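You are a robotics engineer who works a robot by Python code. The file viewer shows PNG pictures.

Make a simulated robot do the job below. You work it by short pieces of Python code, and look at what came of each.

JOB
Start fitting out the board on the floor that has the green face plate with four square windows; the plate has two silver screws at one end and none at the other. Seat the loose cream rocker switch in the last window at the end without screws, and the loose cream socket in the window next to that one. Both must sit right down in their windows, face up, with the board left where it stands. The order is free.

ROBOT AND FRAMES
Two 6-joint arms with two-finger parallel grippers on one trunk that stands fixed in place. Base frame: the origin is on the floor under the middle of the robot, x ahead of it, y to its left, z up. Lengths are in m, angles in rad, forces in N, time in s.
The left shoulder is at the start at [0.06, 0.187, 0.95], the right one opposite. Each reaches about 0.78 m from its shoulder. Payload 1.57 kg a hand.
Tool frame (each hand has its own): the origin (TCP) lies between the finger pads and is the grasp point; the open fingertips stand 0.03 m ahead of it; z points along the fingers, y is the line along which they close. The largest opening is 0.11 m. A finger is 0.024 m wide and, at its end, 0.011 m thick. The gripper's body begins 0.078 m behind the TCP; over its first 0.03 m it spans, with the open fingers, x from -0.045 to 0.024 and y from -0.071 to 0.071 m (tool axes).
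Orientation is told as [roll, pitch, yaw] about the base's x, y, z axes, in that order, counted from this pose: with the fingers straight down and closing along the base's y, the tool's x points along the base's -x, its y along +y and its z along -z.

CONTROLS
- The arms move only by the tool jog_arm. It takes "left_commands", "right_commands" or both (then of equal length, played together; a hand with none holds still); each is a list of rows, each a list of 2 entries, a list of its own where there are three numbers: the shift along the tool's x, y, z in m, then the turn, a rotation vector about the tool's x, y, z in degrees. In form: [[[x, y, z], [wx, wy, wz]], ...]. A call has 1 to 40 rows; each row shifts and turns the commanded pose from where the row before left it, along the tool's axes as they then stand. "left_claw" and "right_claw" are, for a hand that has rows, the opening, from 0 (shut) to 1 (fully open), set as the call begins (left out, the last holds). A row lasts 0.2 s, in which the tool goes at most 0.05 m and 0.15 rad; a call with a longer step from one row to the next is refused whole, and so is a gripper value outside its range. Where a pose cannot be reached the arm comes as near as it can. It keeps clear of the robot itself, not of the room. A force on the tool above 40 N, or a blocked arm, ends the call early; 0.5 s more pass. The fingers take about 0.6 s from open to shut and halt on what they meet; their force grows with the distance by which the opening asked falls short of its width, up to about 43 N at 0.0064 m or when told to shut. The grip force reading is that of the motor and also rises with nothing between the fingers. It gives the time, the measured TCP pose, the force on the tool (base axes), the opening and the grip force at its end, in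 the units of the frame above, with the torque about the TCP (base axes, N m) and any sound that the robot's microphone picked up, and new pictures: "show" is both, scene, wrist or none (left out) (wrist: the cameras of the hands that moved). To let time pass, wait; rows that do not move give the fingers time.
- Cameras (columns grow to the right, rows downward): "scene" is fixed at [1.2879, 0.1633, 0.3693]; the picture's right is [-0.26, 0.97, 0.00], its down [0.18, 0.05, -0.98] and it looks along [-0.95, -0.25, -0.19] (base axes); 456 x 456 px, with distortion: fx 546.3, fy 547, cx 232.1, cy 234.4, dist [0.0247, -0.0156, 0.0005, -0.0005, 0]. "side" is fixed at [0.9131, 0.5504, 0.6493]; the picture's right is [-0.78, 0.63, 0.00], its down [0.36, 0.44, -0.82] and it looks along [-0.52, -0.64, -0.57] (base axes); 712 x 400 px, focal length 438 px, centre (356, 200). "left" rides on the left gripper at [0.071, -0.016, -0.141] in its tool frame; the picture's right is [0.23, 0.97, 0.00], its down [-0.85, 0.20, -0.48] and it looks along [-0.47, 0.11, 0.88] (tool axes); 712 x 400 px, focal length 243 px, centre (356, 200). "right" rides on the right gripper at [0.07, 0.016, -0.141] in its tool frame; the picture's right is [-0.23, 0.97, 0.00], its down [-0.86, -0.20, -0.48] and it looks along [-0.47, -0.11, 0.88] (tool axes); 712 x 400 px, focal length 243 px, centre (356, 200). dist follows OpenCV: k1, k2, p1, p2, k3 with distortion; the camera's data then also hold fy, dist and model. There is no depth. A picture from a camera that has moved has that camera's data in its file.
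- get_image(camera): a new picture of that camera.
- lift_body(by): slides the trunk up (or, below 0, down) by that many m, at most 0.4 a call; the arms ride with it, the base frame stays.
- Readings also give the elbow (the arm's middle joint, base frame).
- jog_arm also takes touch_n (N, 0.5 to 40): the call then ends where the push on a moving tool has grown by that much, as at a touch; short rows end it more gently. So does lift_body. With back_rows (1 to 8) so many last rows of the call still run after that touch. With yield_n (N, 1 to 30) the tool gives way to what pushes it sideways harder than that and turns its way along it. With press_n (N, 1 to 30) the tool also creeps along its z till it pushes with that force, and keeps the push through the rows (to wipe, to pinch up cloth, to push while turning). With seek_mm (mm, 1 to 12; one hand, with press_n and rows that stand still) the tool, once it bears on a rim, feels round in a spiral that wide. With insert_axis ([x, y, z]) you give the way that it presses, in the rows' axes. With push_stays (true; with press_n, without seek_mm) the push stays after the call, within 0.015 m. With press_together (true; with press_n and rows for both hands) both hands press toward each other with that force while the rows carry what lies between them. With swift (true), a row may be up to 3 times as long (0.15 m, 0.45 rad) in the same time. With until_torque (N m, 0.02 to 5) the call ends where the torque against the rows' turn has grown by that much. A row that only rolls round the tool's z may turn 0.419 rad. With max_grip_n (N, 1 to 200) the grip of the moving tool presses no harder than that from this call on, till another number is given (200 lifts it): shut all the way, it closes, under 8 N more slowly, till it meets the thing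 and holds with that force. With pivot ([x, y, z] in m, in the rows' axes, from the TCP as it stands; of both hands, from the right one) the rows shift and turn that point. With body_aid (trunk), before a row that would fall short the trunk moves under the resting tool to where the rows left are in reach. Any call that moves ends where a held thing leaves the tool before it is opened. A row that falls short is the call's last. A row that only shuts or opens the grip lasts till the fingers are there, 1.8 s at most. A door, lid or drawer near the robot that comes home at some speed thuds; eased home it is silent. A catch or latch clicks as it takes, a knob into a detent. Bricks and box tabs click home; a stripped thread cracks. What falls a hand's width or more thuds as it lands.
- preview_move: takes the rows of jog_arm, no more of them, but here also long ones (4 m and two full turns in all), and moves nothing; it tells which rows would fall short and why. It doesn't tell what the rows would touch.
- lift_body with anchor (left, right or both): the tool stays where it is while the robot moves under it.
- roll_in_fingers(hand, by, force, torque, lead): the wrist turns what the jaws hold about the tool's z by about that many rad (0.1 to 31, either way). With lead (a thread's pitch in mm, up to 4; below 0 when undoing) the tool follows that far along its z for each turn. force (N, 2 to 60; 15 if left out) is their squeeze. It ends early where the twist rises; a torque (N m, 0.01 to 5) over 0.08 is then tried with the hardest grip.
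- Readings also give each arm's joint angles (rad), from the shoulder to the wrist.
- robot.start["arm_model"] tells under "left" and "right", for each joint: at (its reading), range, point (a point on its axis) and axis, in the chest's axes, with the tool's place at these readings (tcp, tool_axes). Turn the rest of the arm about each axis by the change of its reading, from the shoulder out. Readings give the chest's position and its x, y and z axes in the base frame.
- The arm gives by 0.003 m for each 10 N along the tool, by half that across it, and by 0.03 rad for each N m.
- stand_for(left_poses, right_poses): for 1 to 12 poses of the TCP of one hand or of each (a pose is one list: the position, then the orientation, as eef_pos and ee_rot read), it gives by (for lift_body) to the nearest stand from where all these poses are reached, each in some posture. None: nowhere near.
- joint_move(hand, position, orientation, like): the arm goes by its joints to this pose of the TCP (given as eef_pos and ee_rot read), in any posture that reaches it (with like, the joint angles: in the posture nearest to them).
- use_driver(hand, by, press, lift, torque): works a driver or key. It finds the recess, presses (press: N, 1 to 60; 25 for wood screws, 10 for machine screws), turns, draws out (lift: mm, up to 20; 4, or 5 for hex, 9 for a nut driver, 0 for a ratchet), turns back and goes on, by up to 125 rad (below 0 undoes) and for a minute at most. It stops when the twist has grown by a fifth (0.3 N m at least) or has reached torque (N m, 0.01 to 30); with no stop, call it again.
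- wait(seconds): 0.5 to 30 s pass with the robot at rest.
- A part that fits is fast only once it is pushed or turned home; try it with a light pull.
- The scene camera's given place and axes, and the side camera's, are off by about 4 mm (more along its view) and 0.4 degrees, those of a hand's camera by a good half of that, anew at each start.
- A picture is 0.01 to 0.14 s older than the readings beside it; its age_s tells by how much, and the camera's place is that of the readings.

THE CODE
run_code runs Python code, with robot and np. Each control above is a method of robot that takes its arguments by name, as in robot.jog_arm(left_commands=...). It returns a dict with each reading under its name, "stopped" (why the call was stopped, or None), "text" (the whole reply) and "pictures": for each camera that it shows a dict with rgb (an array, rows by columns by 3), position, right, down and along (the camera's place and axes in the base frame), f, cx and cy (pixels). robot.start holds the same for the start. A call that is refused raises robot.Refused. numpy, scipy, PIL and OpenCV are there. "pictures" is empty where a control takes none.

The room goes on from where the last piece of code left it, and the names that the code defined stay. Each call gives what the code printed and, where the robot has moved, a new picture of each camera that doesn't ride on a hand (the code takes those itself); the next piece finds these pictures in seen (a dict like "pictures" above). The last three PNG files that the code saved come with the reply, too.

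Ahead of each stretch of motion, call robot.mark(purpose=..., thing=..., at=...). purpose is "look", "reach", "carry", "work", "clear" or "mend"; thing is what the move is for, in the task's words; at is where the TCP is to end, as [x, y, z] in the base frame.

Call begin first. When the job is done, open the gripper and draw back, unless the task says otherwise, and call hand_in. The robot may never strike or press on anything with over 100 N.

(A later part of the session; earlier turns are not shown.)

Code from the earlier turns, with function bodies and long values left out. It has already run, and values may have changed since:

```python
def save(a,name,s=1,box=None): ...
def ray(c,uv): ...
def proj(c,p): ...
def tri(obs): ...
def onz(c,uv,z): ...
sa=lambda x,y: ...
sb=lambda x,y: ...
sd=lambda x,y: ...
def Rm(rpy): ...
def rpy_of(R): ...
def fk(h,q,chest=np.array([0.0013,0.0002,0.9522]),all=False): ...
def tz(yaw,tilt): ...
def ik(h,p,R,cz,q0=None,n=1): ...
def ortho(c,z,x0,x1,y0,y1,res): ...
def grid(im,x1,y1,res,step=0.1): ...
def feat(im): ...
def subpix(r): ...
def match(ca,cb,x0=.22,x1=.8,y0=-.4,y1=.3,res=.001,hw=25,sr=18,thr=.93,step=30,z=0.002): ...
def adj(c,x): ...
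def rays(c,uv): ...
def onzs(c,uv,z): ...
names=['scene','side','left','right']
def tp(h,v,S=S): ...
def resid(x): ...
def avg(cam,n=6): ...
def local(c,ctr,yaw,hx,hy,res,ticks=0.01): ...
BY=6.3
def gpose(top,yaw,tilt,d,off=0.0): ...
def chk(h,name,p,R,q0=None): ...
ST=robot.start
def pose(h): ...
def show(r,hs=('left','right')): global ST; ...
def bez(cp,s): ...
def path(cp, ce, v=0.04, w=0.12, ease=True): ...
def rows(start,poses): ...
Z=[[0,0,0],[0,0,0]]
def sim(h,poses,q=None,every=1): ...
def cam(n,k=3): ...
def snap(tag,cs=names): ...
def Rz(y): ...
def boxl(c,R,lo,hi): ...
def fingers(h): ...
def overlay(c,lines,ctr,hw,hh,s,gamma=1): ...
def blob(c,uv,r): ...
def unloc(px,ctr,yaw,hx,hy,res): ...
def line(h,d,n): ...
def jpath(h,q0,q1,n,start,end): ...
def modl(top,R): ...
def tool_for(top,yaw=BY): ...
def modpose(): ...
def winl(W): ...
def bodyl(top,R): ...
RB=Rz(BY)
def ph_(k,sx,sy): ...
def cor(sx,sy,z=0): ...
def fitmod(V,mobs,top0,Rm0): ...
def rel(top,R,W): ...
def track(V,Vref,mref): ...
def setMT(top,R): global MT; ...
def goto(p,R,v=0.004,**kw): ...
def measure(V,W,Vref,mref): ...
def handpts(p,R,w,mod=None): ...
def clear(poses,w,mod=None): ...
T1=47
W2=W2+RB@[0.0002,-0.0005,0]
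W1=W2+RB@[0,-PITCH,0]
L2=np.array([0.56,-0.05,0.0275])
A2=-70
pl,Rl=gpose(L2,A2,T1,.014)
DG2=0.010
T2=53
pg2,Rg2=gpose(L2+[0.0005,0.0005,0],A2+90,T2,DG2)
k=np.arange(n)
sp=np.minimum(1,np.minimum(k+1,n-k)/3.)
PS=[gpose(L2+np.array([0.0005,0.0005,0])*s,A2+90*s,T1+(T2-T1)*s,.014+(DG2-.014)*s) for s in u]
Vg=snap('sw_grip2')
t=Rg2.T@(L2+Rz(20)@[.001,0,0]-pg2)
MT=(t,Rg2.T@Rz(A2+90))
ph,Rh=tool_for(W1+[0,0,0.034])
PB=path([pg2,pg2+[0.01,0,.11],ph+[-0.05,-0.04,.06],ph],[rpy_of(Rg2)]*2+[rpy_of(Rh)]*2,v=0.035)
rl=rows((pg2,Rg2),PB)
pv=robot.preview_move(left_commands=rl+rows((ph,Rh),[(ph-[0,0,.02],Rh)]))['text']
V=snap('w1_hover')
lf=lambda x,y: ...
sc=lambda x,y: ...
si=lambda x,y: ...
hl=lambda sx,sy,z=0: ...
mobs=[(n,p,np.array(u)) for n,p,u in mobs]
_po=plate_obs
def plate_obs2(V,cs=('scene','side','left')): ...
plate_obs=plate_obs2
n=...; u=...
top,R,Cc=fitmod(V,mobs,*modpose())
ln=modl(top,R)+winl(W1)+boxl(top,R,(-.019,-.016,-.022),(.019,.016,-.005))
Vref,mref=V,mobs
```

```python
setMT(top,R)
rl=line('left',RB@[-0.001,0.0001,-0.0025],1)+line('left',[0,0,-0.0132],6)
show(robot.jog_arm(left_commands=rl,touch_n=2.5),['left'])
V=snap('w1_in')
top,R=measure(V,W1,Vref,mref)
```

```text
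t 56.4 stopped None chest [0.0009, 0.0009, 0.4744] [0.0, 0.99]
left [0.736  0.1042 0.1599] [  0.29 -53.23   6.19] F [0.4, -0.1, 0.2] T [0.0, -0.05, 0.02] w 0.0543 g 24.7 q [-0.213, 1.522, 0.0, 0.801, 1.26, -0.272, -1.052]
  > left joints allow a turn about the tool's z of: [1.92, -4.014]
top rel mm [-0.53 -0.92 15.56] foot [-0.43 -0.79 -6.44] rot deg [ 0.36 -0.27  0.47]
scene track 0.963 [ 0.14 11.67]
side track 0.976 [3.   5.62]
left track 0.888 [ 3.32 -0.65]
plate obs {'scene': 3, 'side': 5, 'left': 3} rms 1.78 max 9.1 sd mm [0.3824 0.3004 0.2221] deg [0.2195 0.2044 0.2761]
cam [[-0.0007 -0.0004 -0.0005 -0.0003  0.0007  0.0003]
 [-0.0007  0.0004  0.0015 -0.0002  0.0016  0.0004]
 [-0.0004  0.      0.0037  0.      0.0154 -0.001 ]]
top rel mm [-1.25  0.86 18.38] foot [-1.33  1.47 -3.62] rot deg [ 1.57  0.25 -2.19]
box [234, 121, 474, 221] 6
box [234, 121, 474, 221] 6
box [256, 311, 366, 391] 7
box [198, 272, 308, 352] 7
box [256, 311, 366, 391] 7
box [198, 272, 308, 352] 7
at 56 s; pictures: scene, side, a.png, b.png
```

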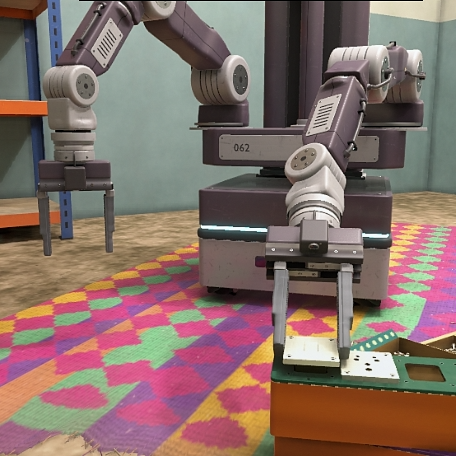

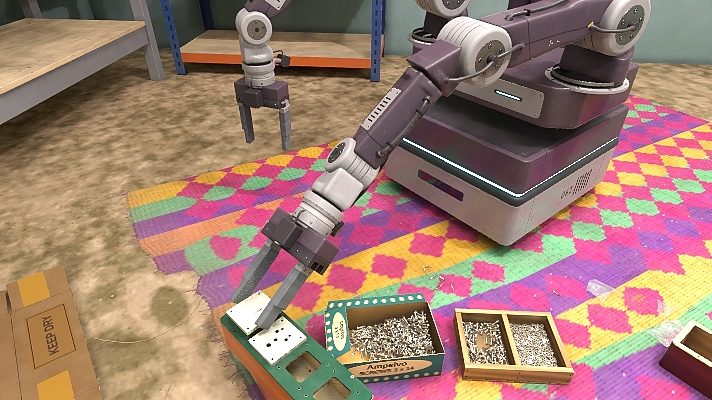

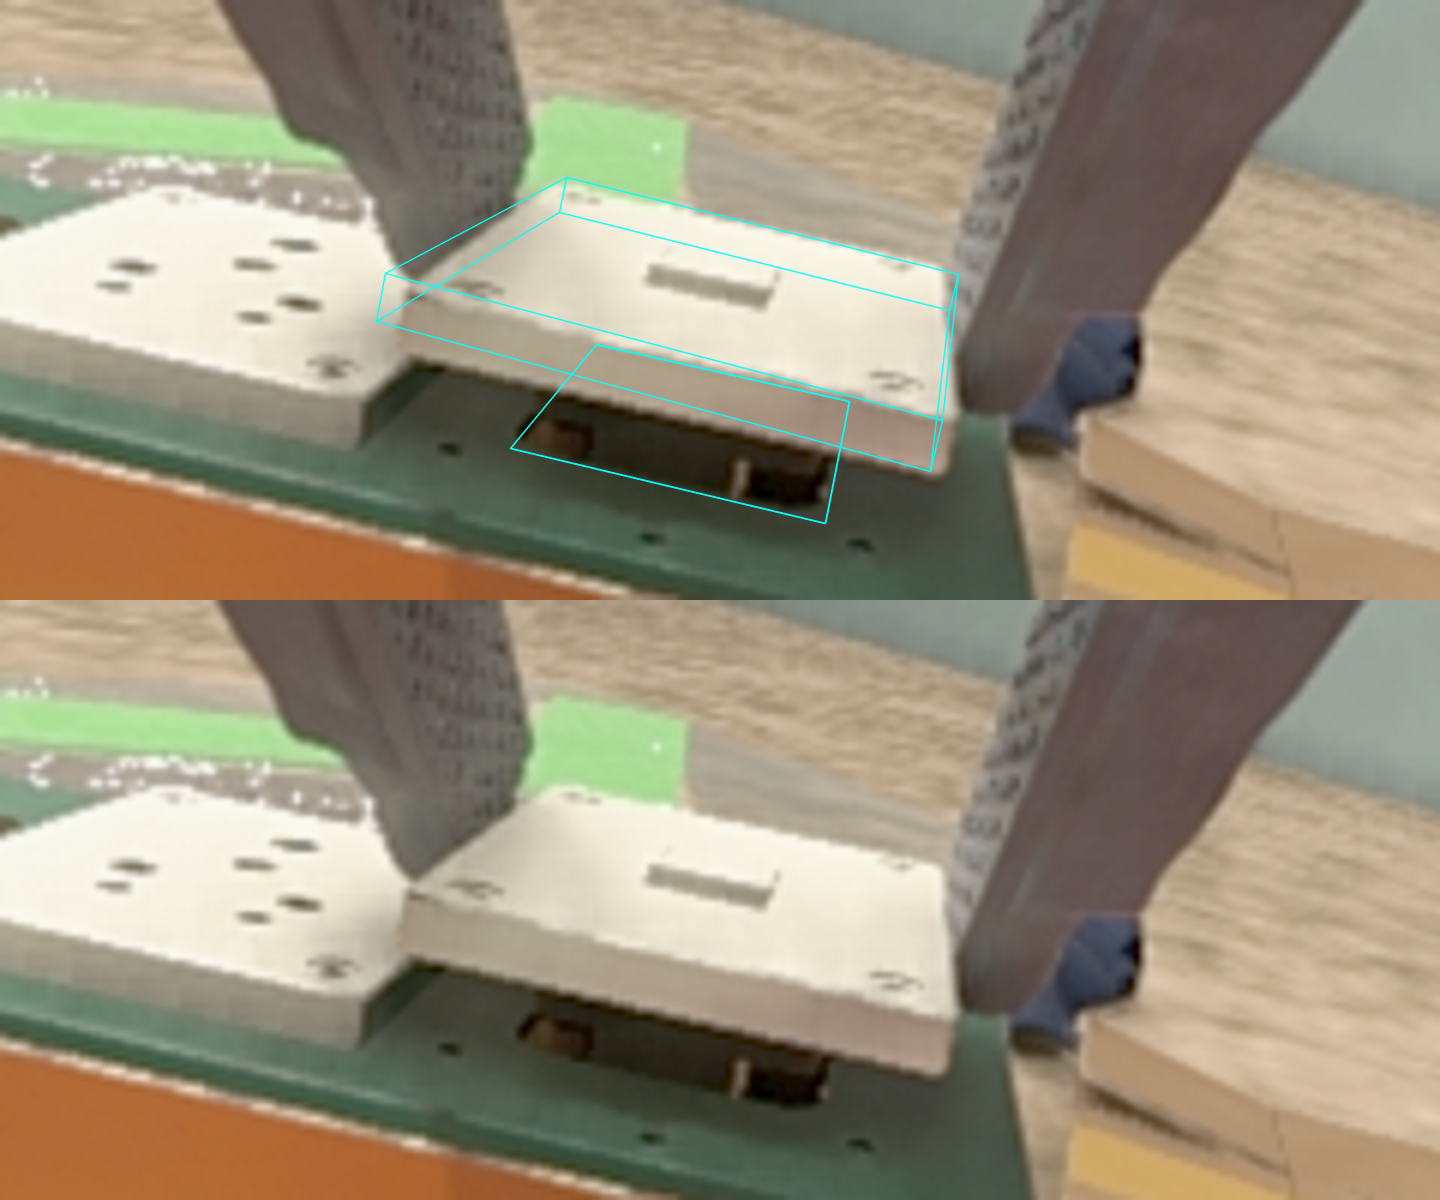

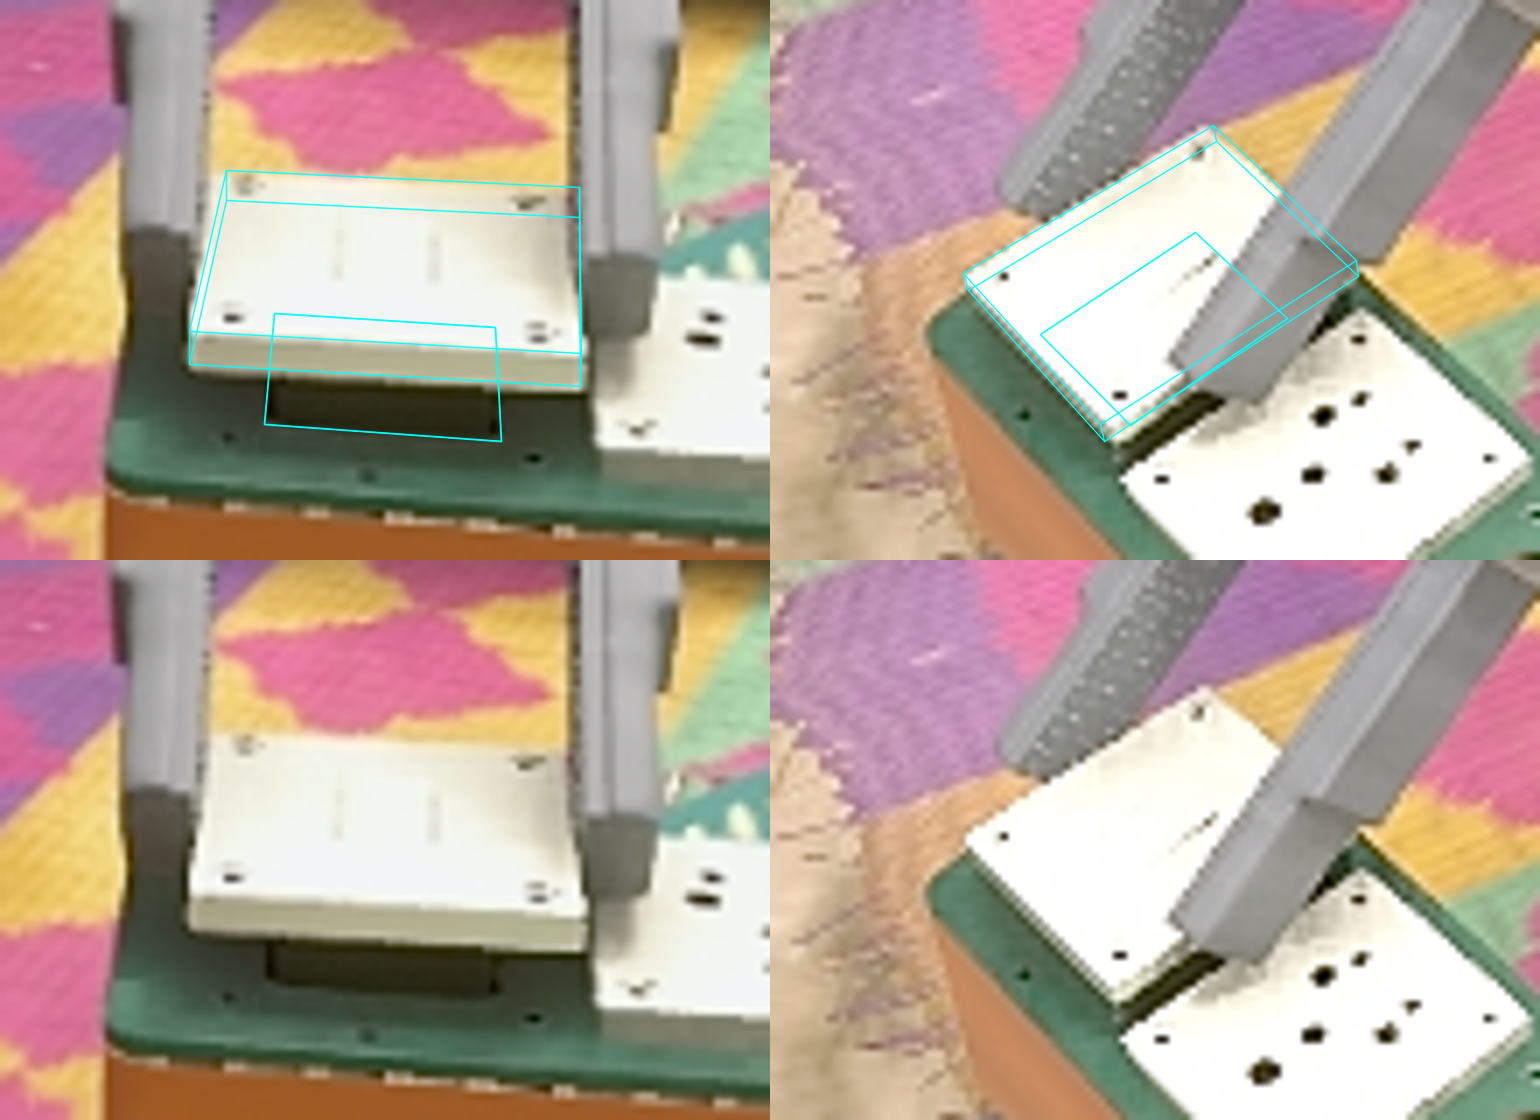

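```python
sc=lambda x,y:(256+x/7,311+(y-560)/7)
si=lambda x,y:(198+(x-770)/7,272+(y-560)/7)
lf=lambda x,y:(474-x/6,221-(y-600)/6)
m2=[t for t in mref if t[0]=='left']+[(n,p,np.array(u)) for n,p,u in [
('scene',hl(1,-1),sc(233,875)),('scene',hl(1,1),sc(541,892)),('scene',hl(-1,-1),sc(248,745)),('scene',hl(-1,1),sc(527,761)),
('scene',cor(1,-1),sc(189,892)),('scene',cor(1,1),sc(588,916)),
('side',hl(1,-1,-.001),si(1004,836)),('side',hl(1,1,-.001),si(1120,955)),('side',hl(-1,-1,-.001),si(1199,711)),('side',cor(1,-1),si(963,838)),('side',cor(-1,-1),si(1205,683))]]
po_=[(n,p,blob(V[n],u,2.5)) for n,p,u in [('left',ph_(1,-1,1),lf(450,1049)),('left',ph_(1,-1,-1),lf(860,1145)),('scene',ph_(1,1,1),sc(533,1018)),('scene',ph_(1,1,-1),sc(229,997))]]+plate_obs2(V,('scene','side'))
plate_obs=lambda V:po_
top,R,Cc=fitmod(V,m2,*modpose());rel(top,R,W1)
plate_obs=plate_obs2
```

```text
plate obs {'scene': 5, 'side': 5, 'left': 2} rms 0.79 max 2.4 sd mm [0.2834 0.144  0.1467] deg [0.2265 0.2131 0.2   ]
cam [[ 0.0001 -0.0003 -0.0002 -0.0004 -0.0004  0.0002]
 [ 0.     -0.0003  0.0001 -0.0002 -0.     -0.0002]
 [ 0.0012  0.0001  0.0005  0.001   0.0002 -0.0001]]
top rel mm [-1.46 -0.03 18.06] foot [-1.33  0.05 -3.94] rot deg [ 0.22 -0.32  0.57]
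at 56 s; pictures: none, as the robot has not moved
```

```python
show(robot.jog_arm(left_commands=line('left',RB@[0.0009,0,-0.0011],1),touch_n=2),['left'])
robot.mark(purpose='clear',thing='loose cream rocker switch',at=[0.62,0.09,0.24])
show(robot.jog_arm(left_commands=[Z],left_claw=0.55),['left'])
V=snap('w1_rel')
ln=boxl(W1+[0,0,.006],RB,(-.031,-.0275,-.006),(.031,.0275,0))+boxl(W2+[0,0,.006],RB,(-.031,-.0275,-.006),(.031,.0275,0))
save(overlay(V['left'],[],W1+[0,0.015,.01],130,55,6,.7)[::-1,::-1].copy(),'a.png')
save(np.vstack([np.hstack([overlay(V[n],l,W1+[0,0.025,.01],70,45,6,.8) for n in ['scene','side']]) for l in ([],ln)]),'b.png')
```

```text
t 57.1 stopped None chest [0.0009, 0.0009, 0.4744] [0.0, 0.99]
left [0.7378 0.104  0.1589] [  0.29 -53.23   6.19] F [-0.3, 0.4, 0.3] T [-0.01, -0.03, 0.0] w 0.0543 g 25.4 q [-0.213, 1.531, 0.0, 0.785, 1.285, -0.271, -1.079]
  > left joints allow a turn about the tool's z of: [1.92, -4.189]
t 57.9 stopped None chest [0.0008, 0.0009, 0.4744] [0.0, 0.99]
left [0.7379 0.1039 0.1584] [  0.23 -53.06   6.13] F [0.8, -0.6, 0.0] T [-0.01, 0.02, -0.04] w 0.0603 g 0.0 q [-0.213, 1.534, 0.0, 0.78, 1.3, -0.269, -1.094]
  > left joints allow a turn about the tool's z of: [1.92, -4.189]
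box [246, 116, 506, 226] 6
box [265, 313, 405, 403] 6
box [192, 280, 332, 370] 6
box [265, 313, 405, 403] 6
box [192, 280, 332, 370] 6
at 58 s; pictures: scene, side, a.png, b.png
```

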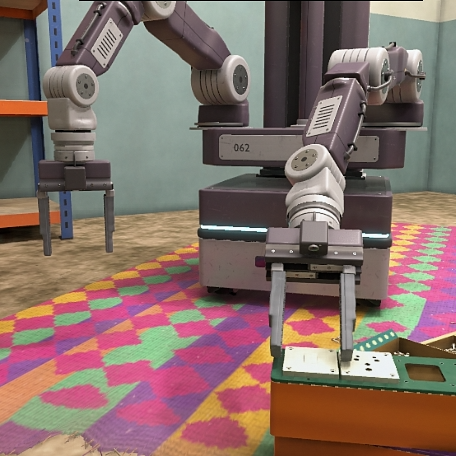

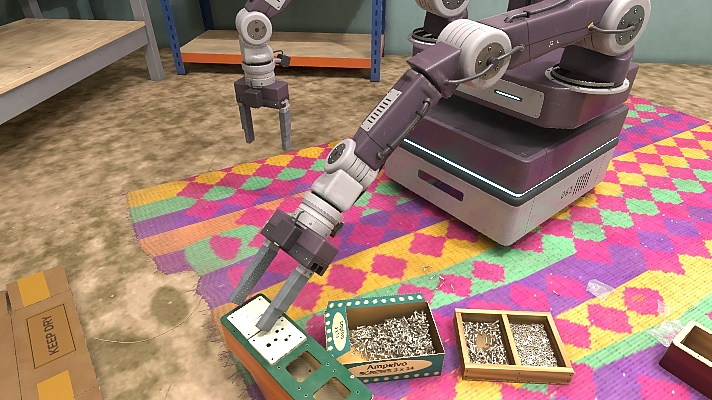

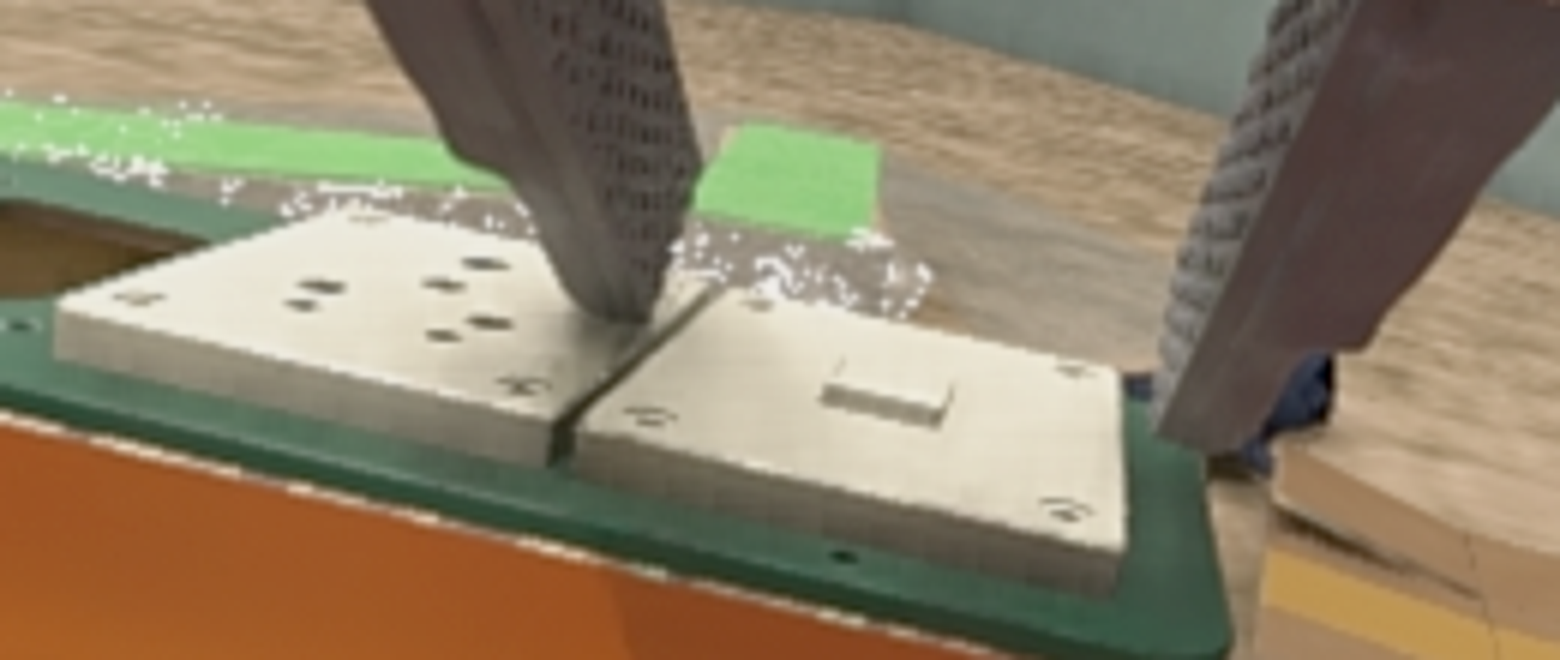

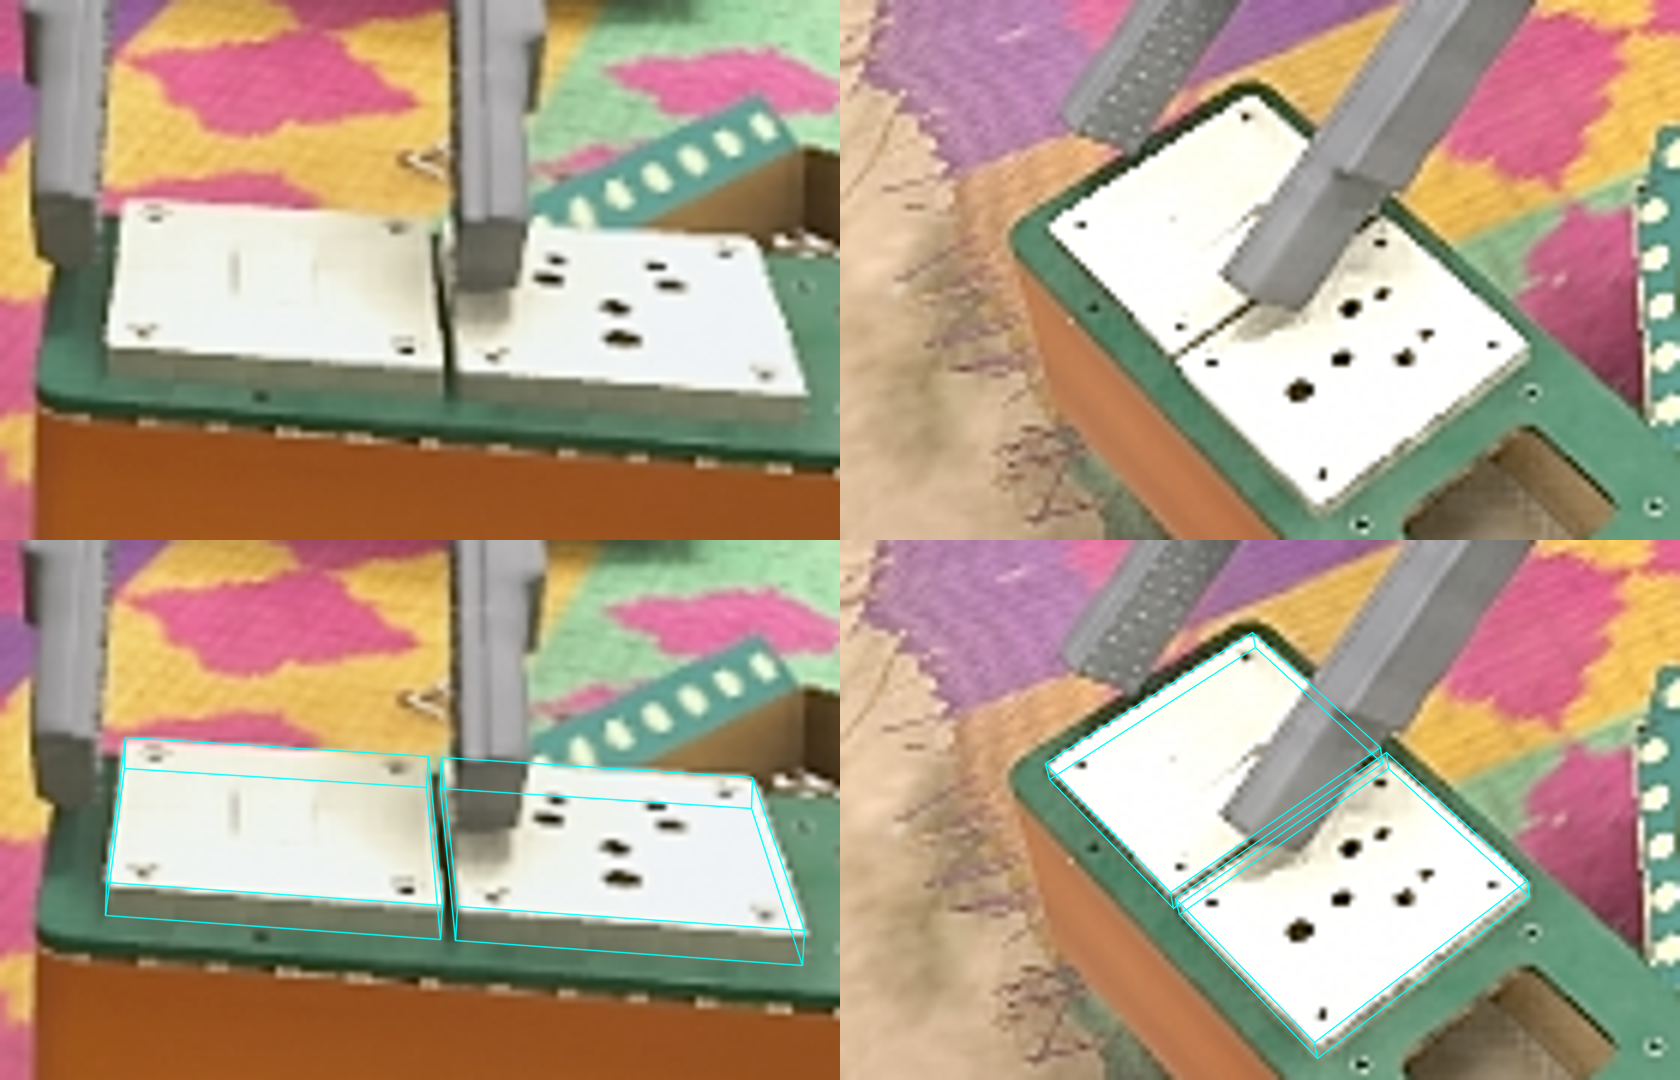

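```python
p0,Rc=pose('left');pe=np.array([0.62,0.09,0.24])
PB=path([p0,p0+[-0.01,0,.07],pe],[rpy_of(Rc)]*3,v=0.035)
rl=rows((p0,Rc),PB);pv=robot.preview_move(left_commands=rl)['text'];assert 'every row' in pv,pv
show(robot.jog_arm(left_commands=rl,left_claw=1.0))
V=snap('final')
save(np.vstack([local(V[n],W2+[0,0,.006],BY,.04,.1,.0002) for n in ['scene','side','left']]),'a.png')
save(V['left']['rgb'][::-1,::-1].copy(),'b.png',4,(100,150,480,340))
for n,p,u in plate_obs(V,('scene','side')): print(n,(RB.T@(p-W1)*1000).round(0),(u-proj(V[n],p)[0]).round(2))
```

```text
t 59.7 stopped None chest [0.0008, 0.0009, 0.4744] [0.0, 0.99]
left [0.6193 0.09   0.2431] [  0.   -52.94   6.02] F [-0.1, 0.7, -0.8] T [0.0, -0.02, 0.02] w 0.1094 g 0.0 q [-0.309, 0.972, 0.0, 1.765, 0.637, -0.571, -0.297]
right [ 0.4816 -0.3181  0.1899] [-0.23  0.17 30.19] F [0.7, -0.7, 0.1] T [-0.01, 0.01, 0.02] w 0.0882 g 0.0 q [0.3, 0.976, 0.0, 1.478, -0.009, 0.688, -0.817]
  > left joints allow a turn about the tool's z of: [2.618, -3.316]
scene [25. 93.  0.] [-0.22 -0.24]
scene [-25. 137.   0.] [0.24 0.16]
side [ 25. 137.   0.] [-0.02  0.18]
side [25. 93.  0.] [0.35 0.17]
side [-25. 137.   0.] [-0.28  0.29]
side [-25.  93.   0.] [0.26 0.3 ]
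side [-25. 150.   0.] [-0.28 -0.07]
at 60 s; pictures: scene, side, a.png, b.png
```

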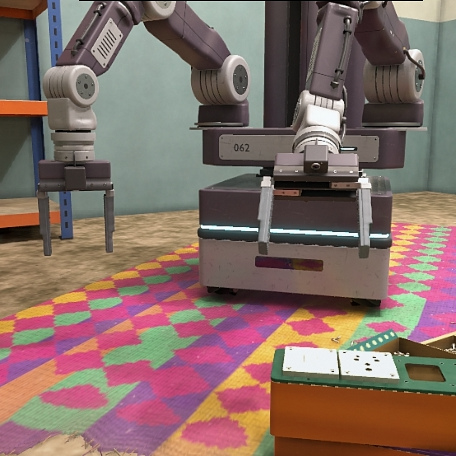

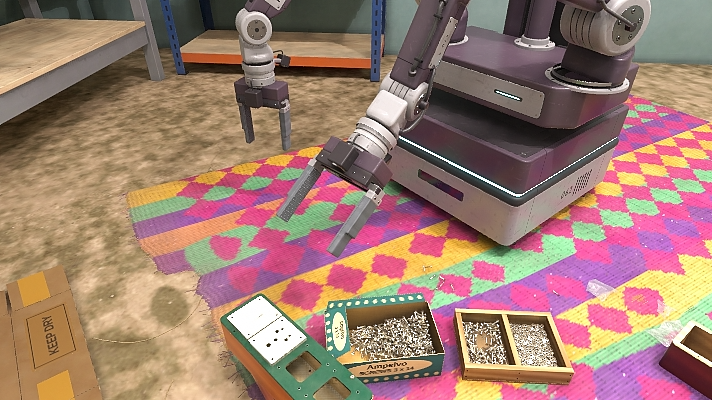

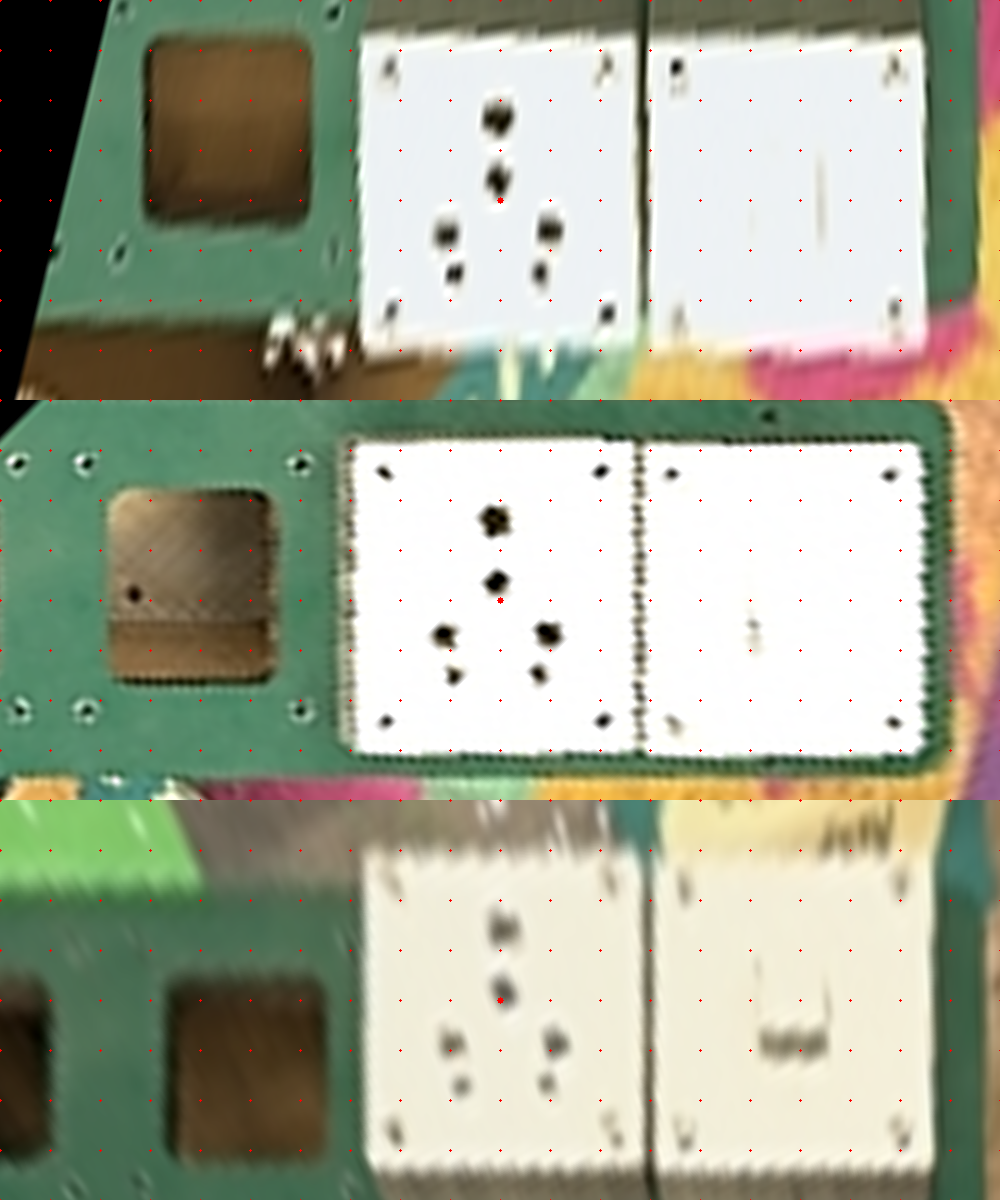

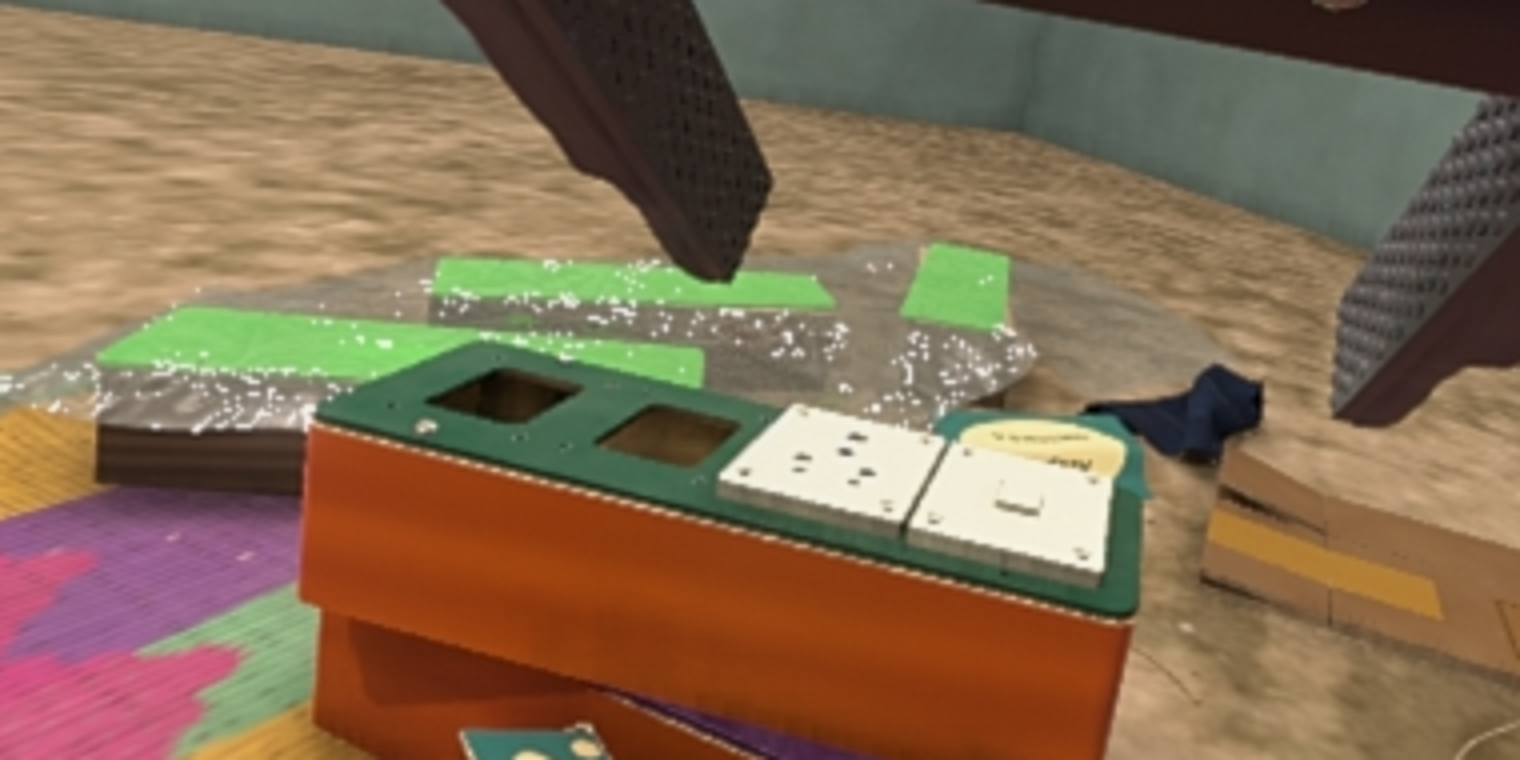

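Request:
hand_in()

```text
Handed in.
```

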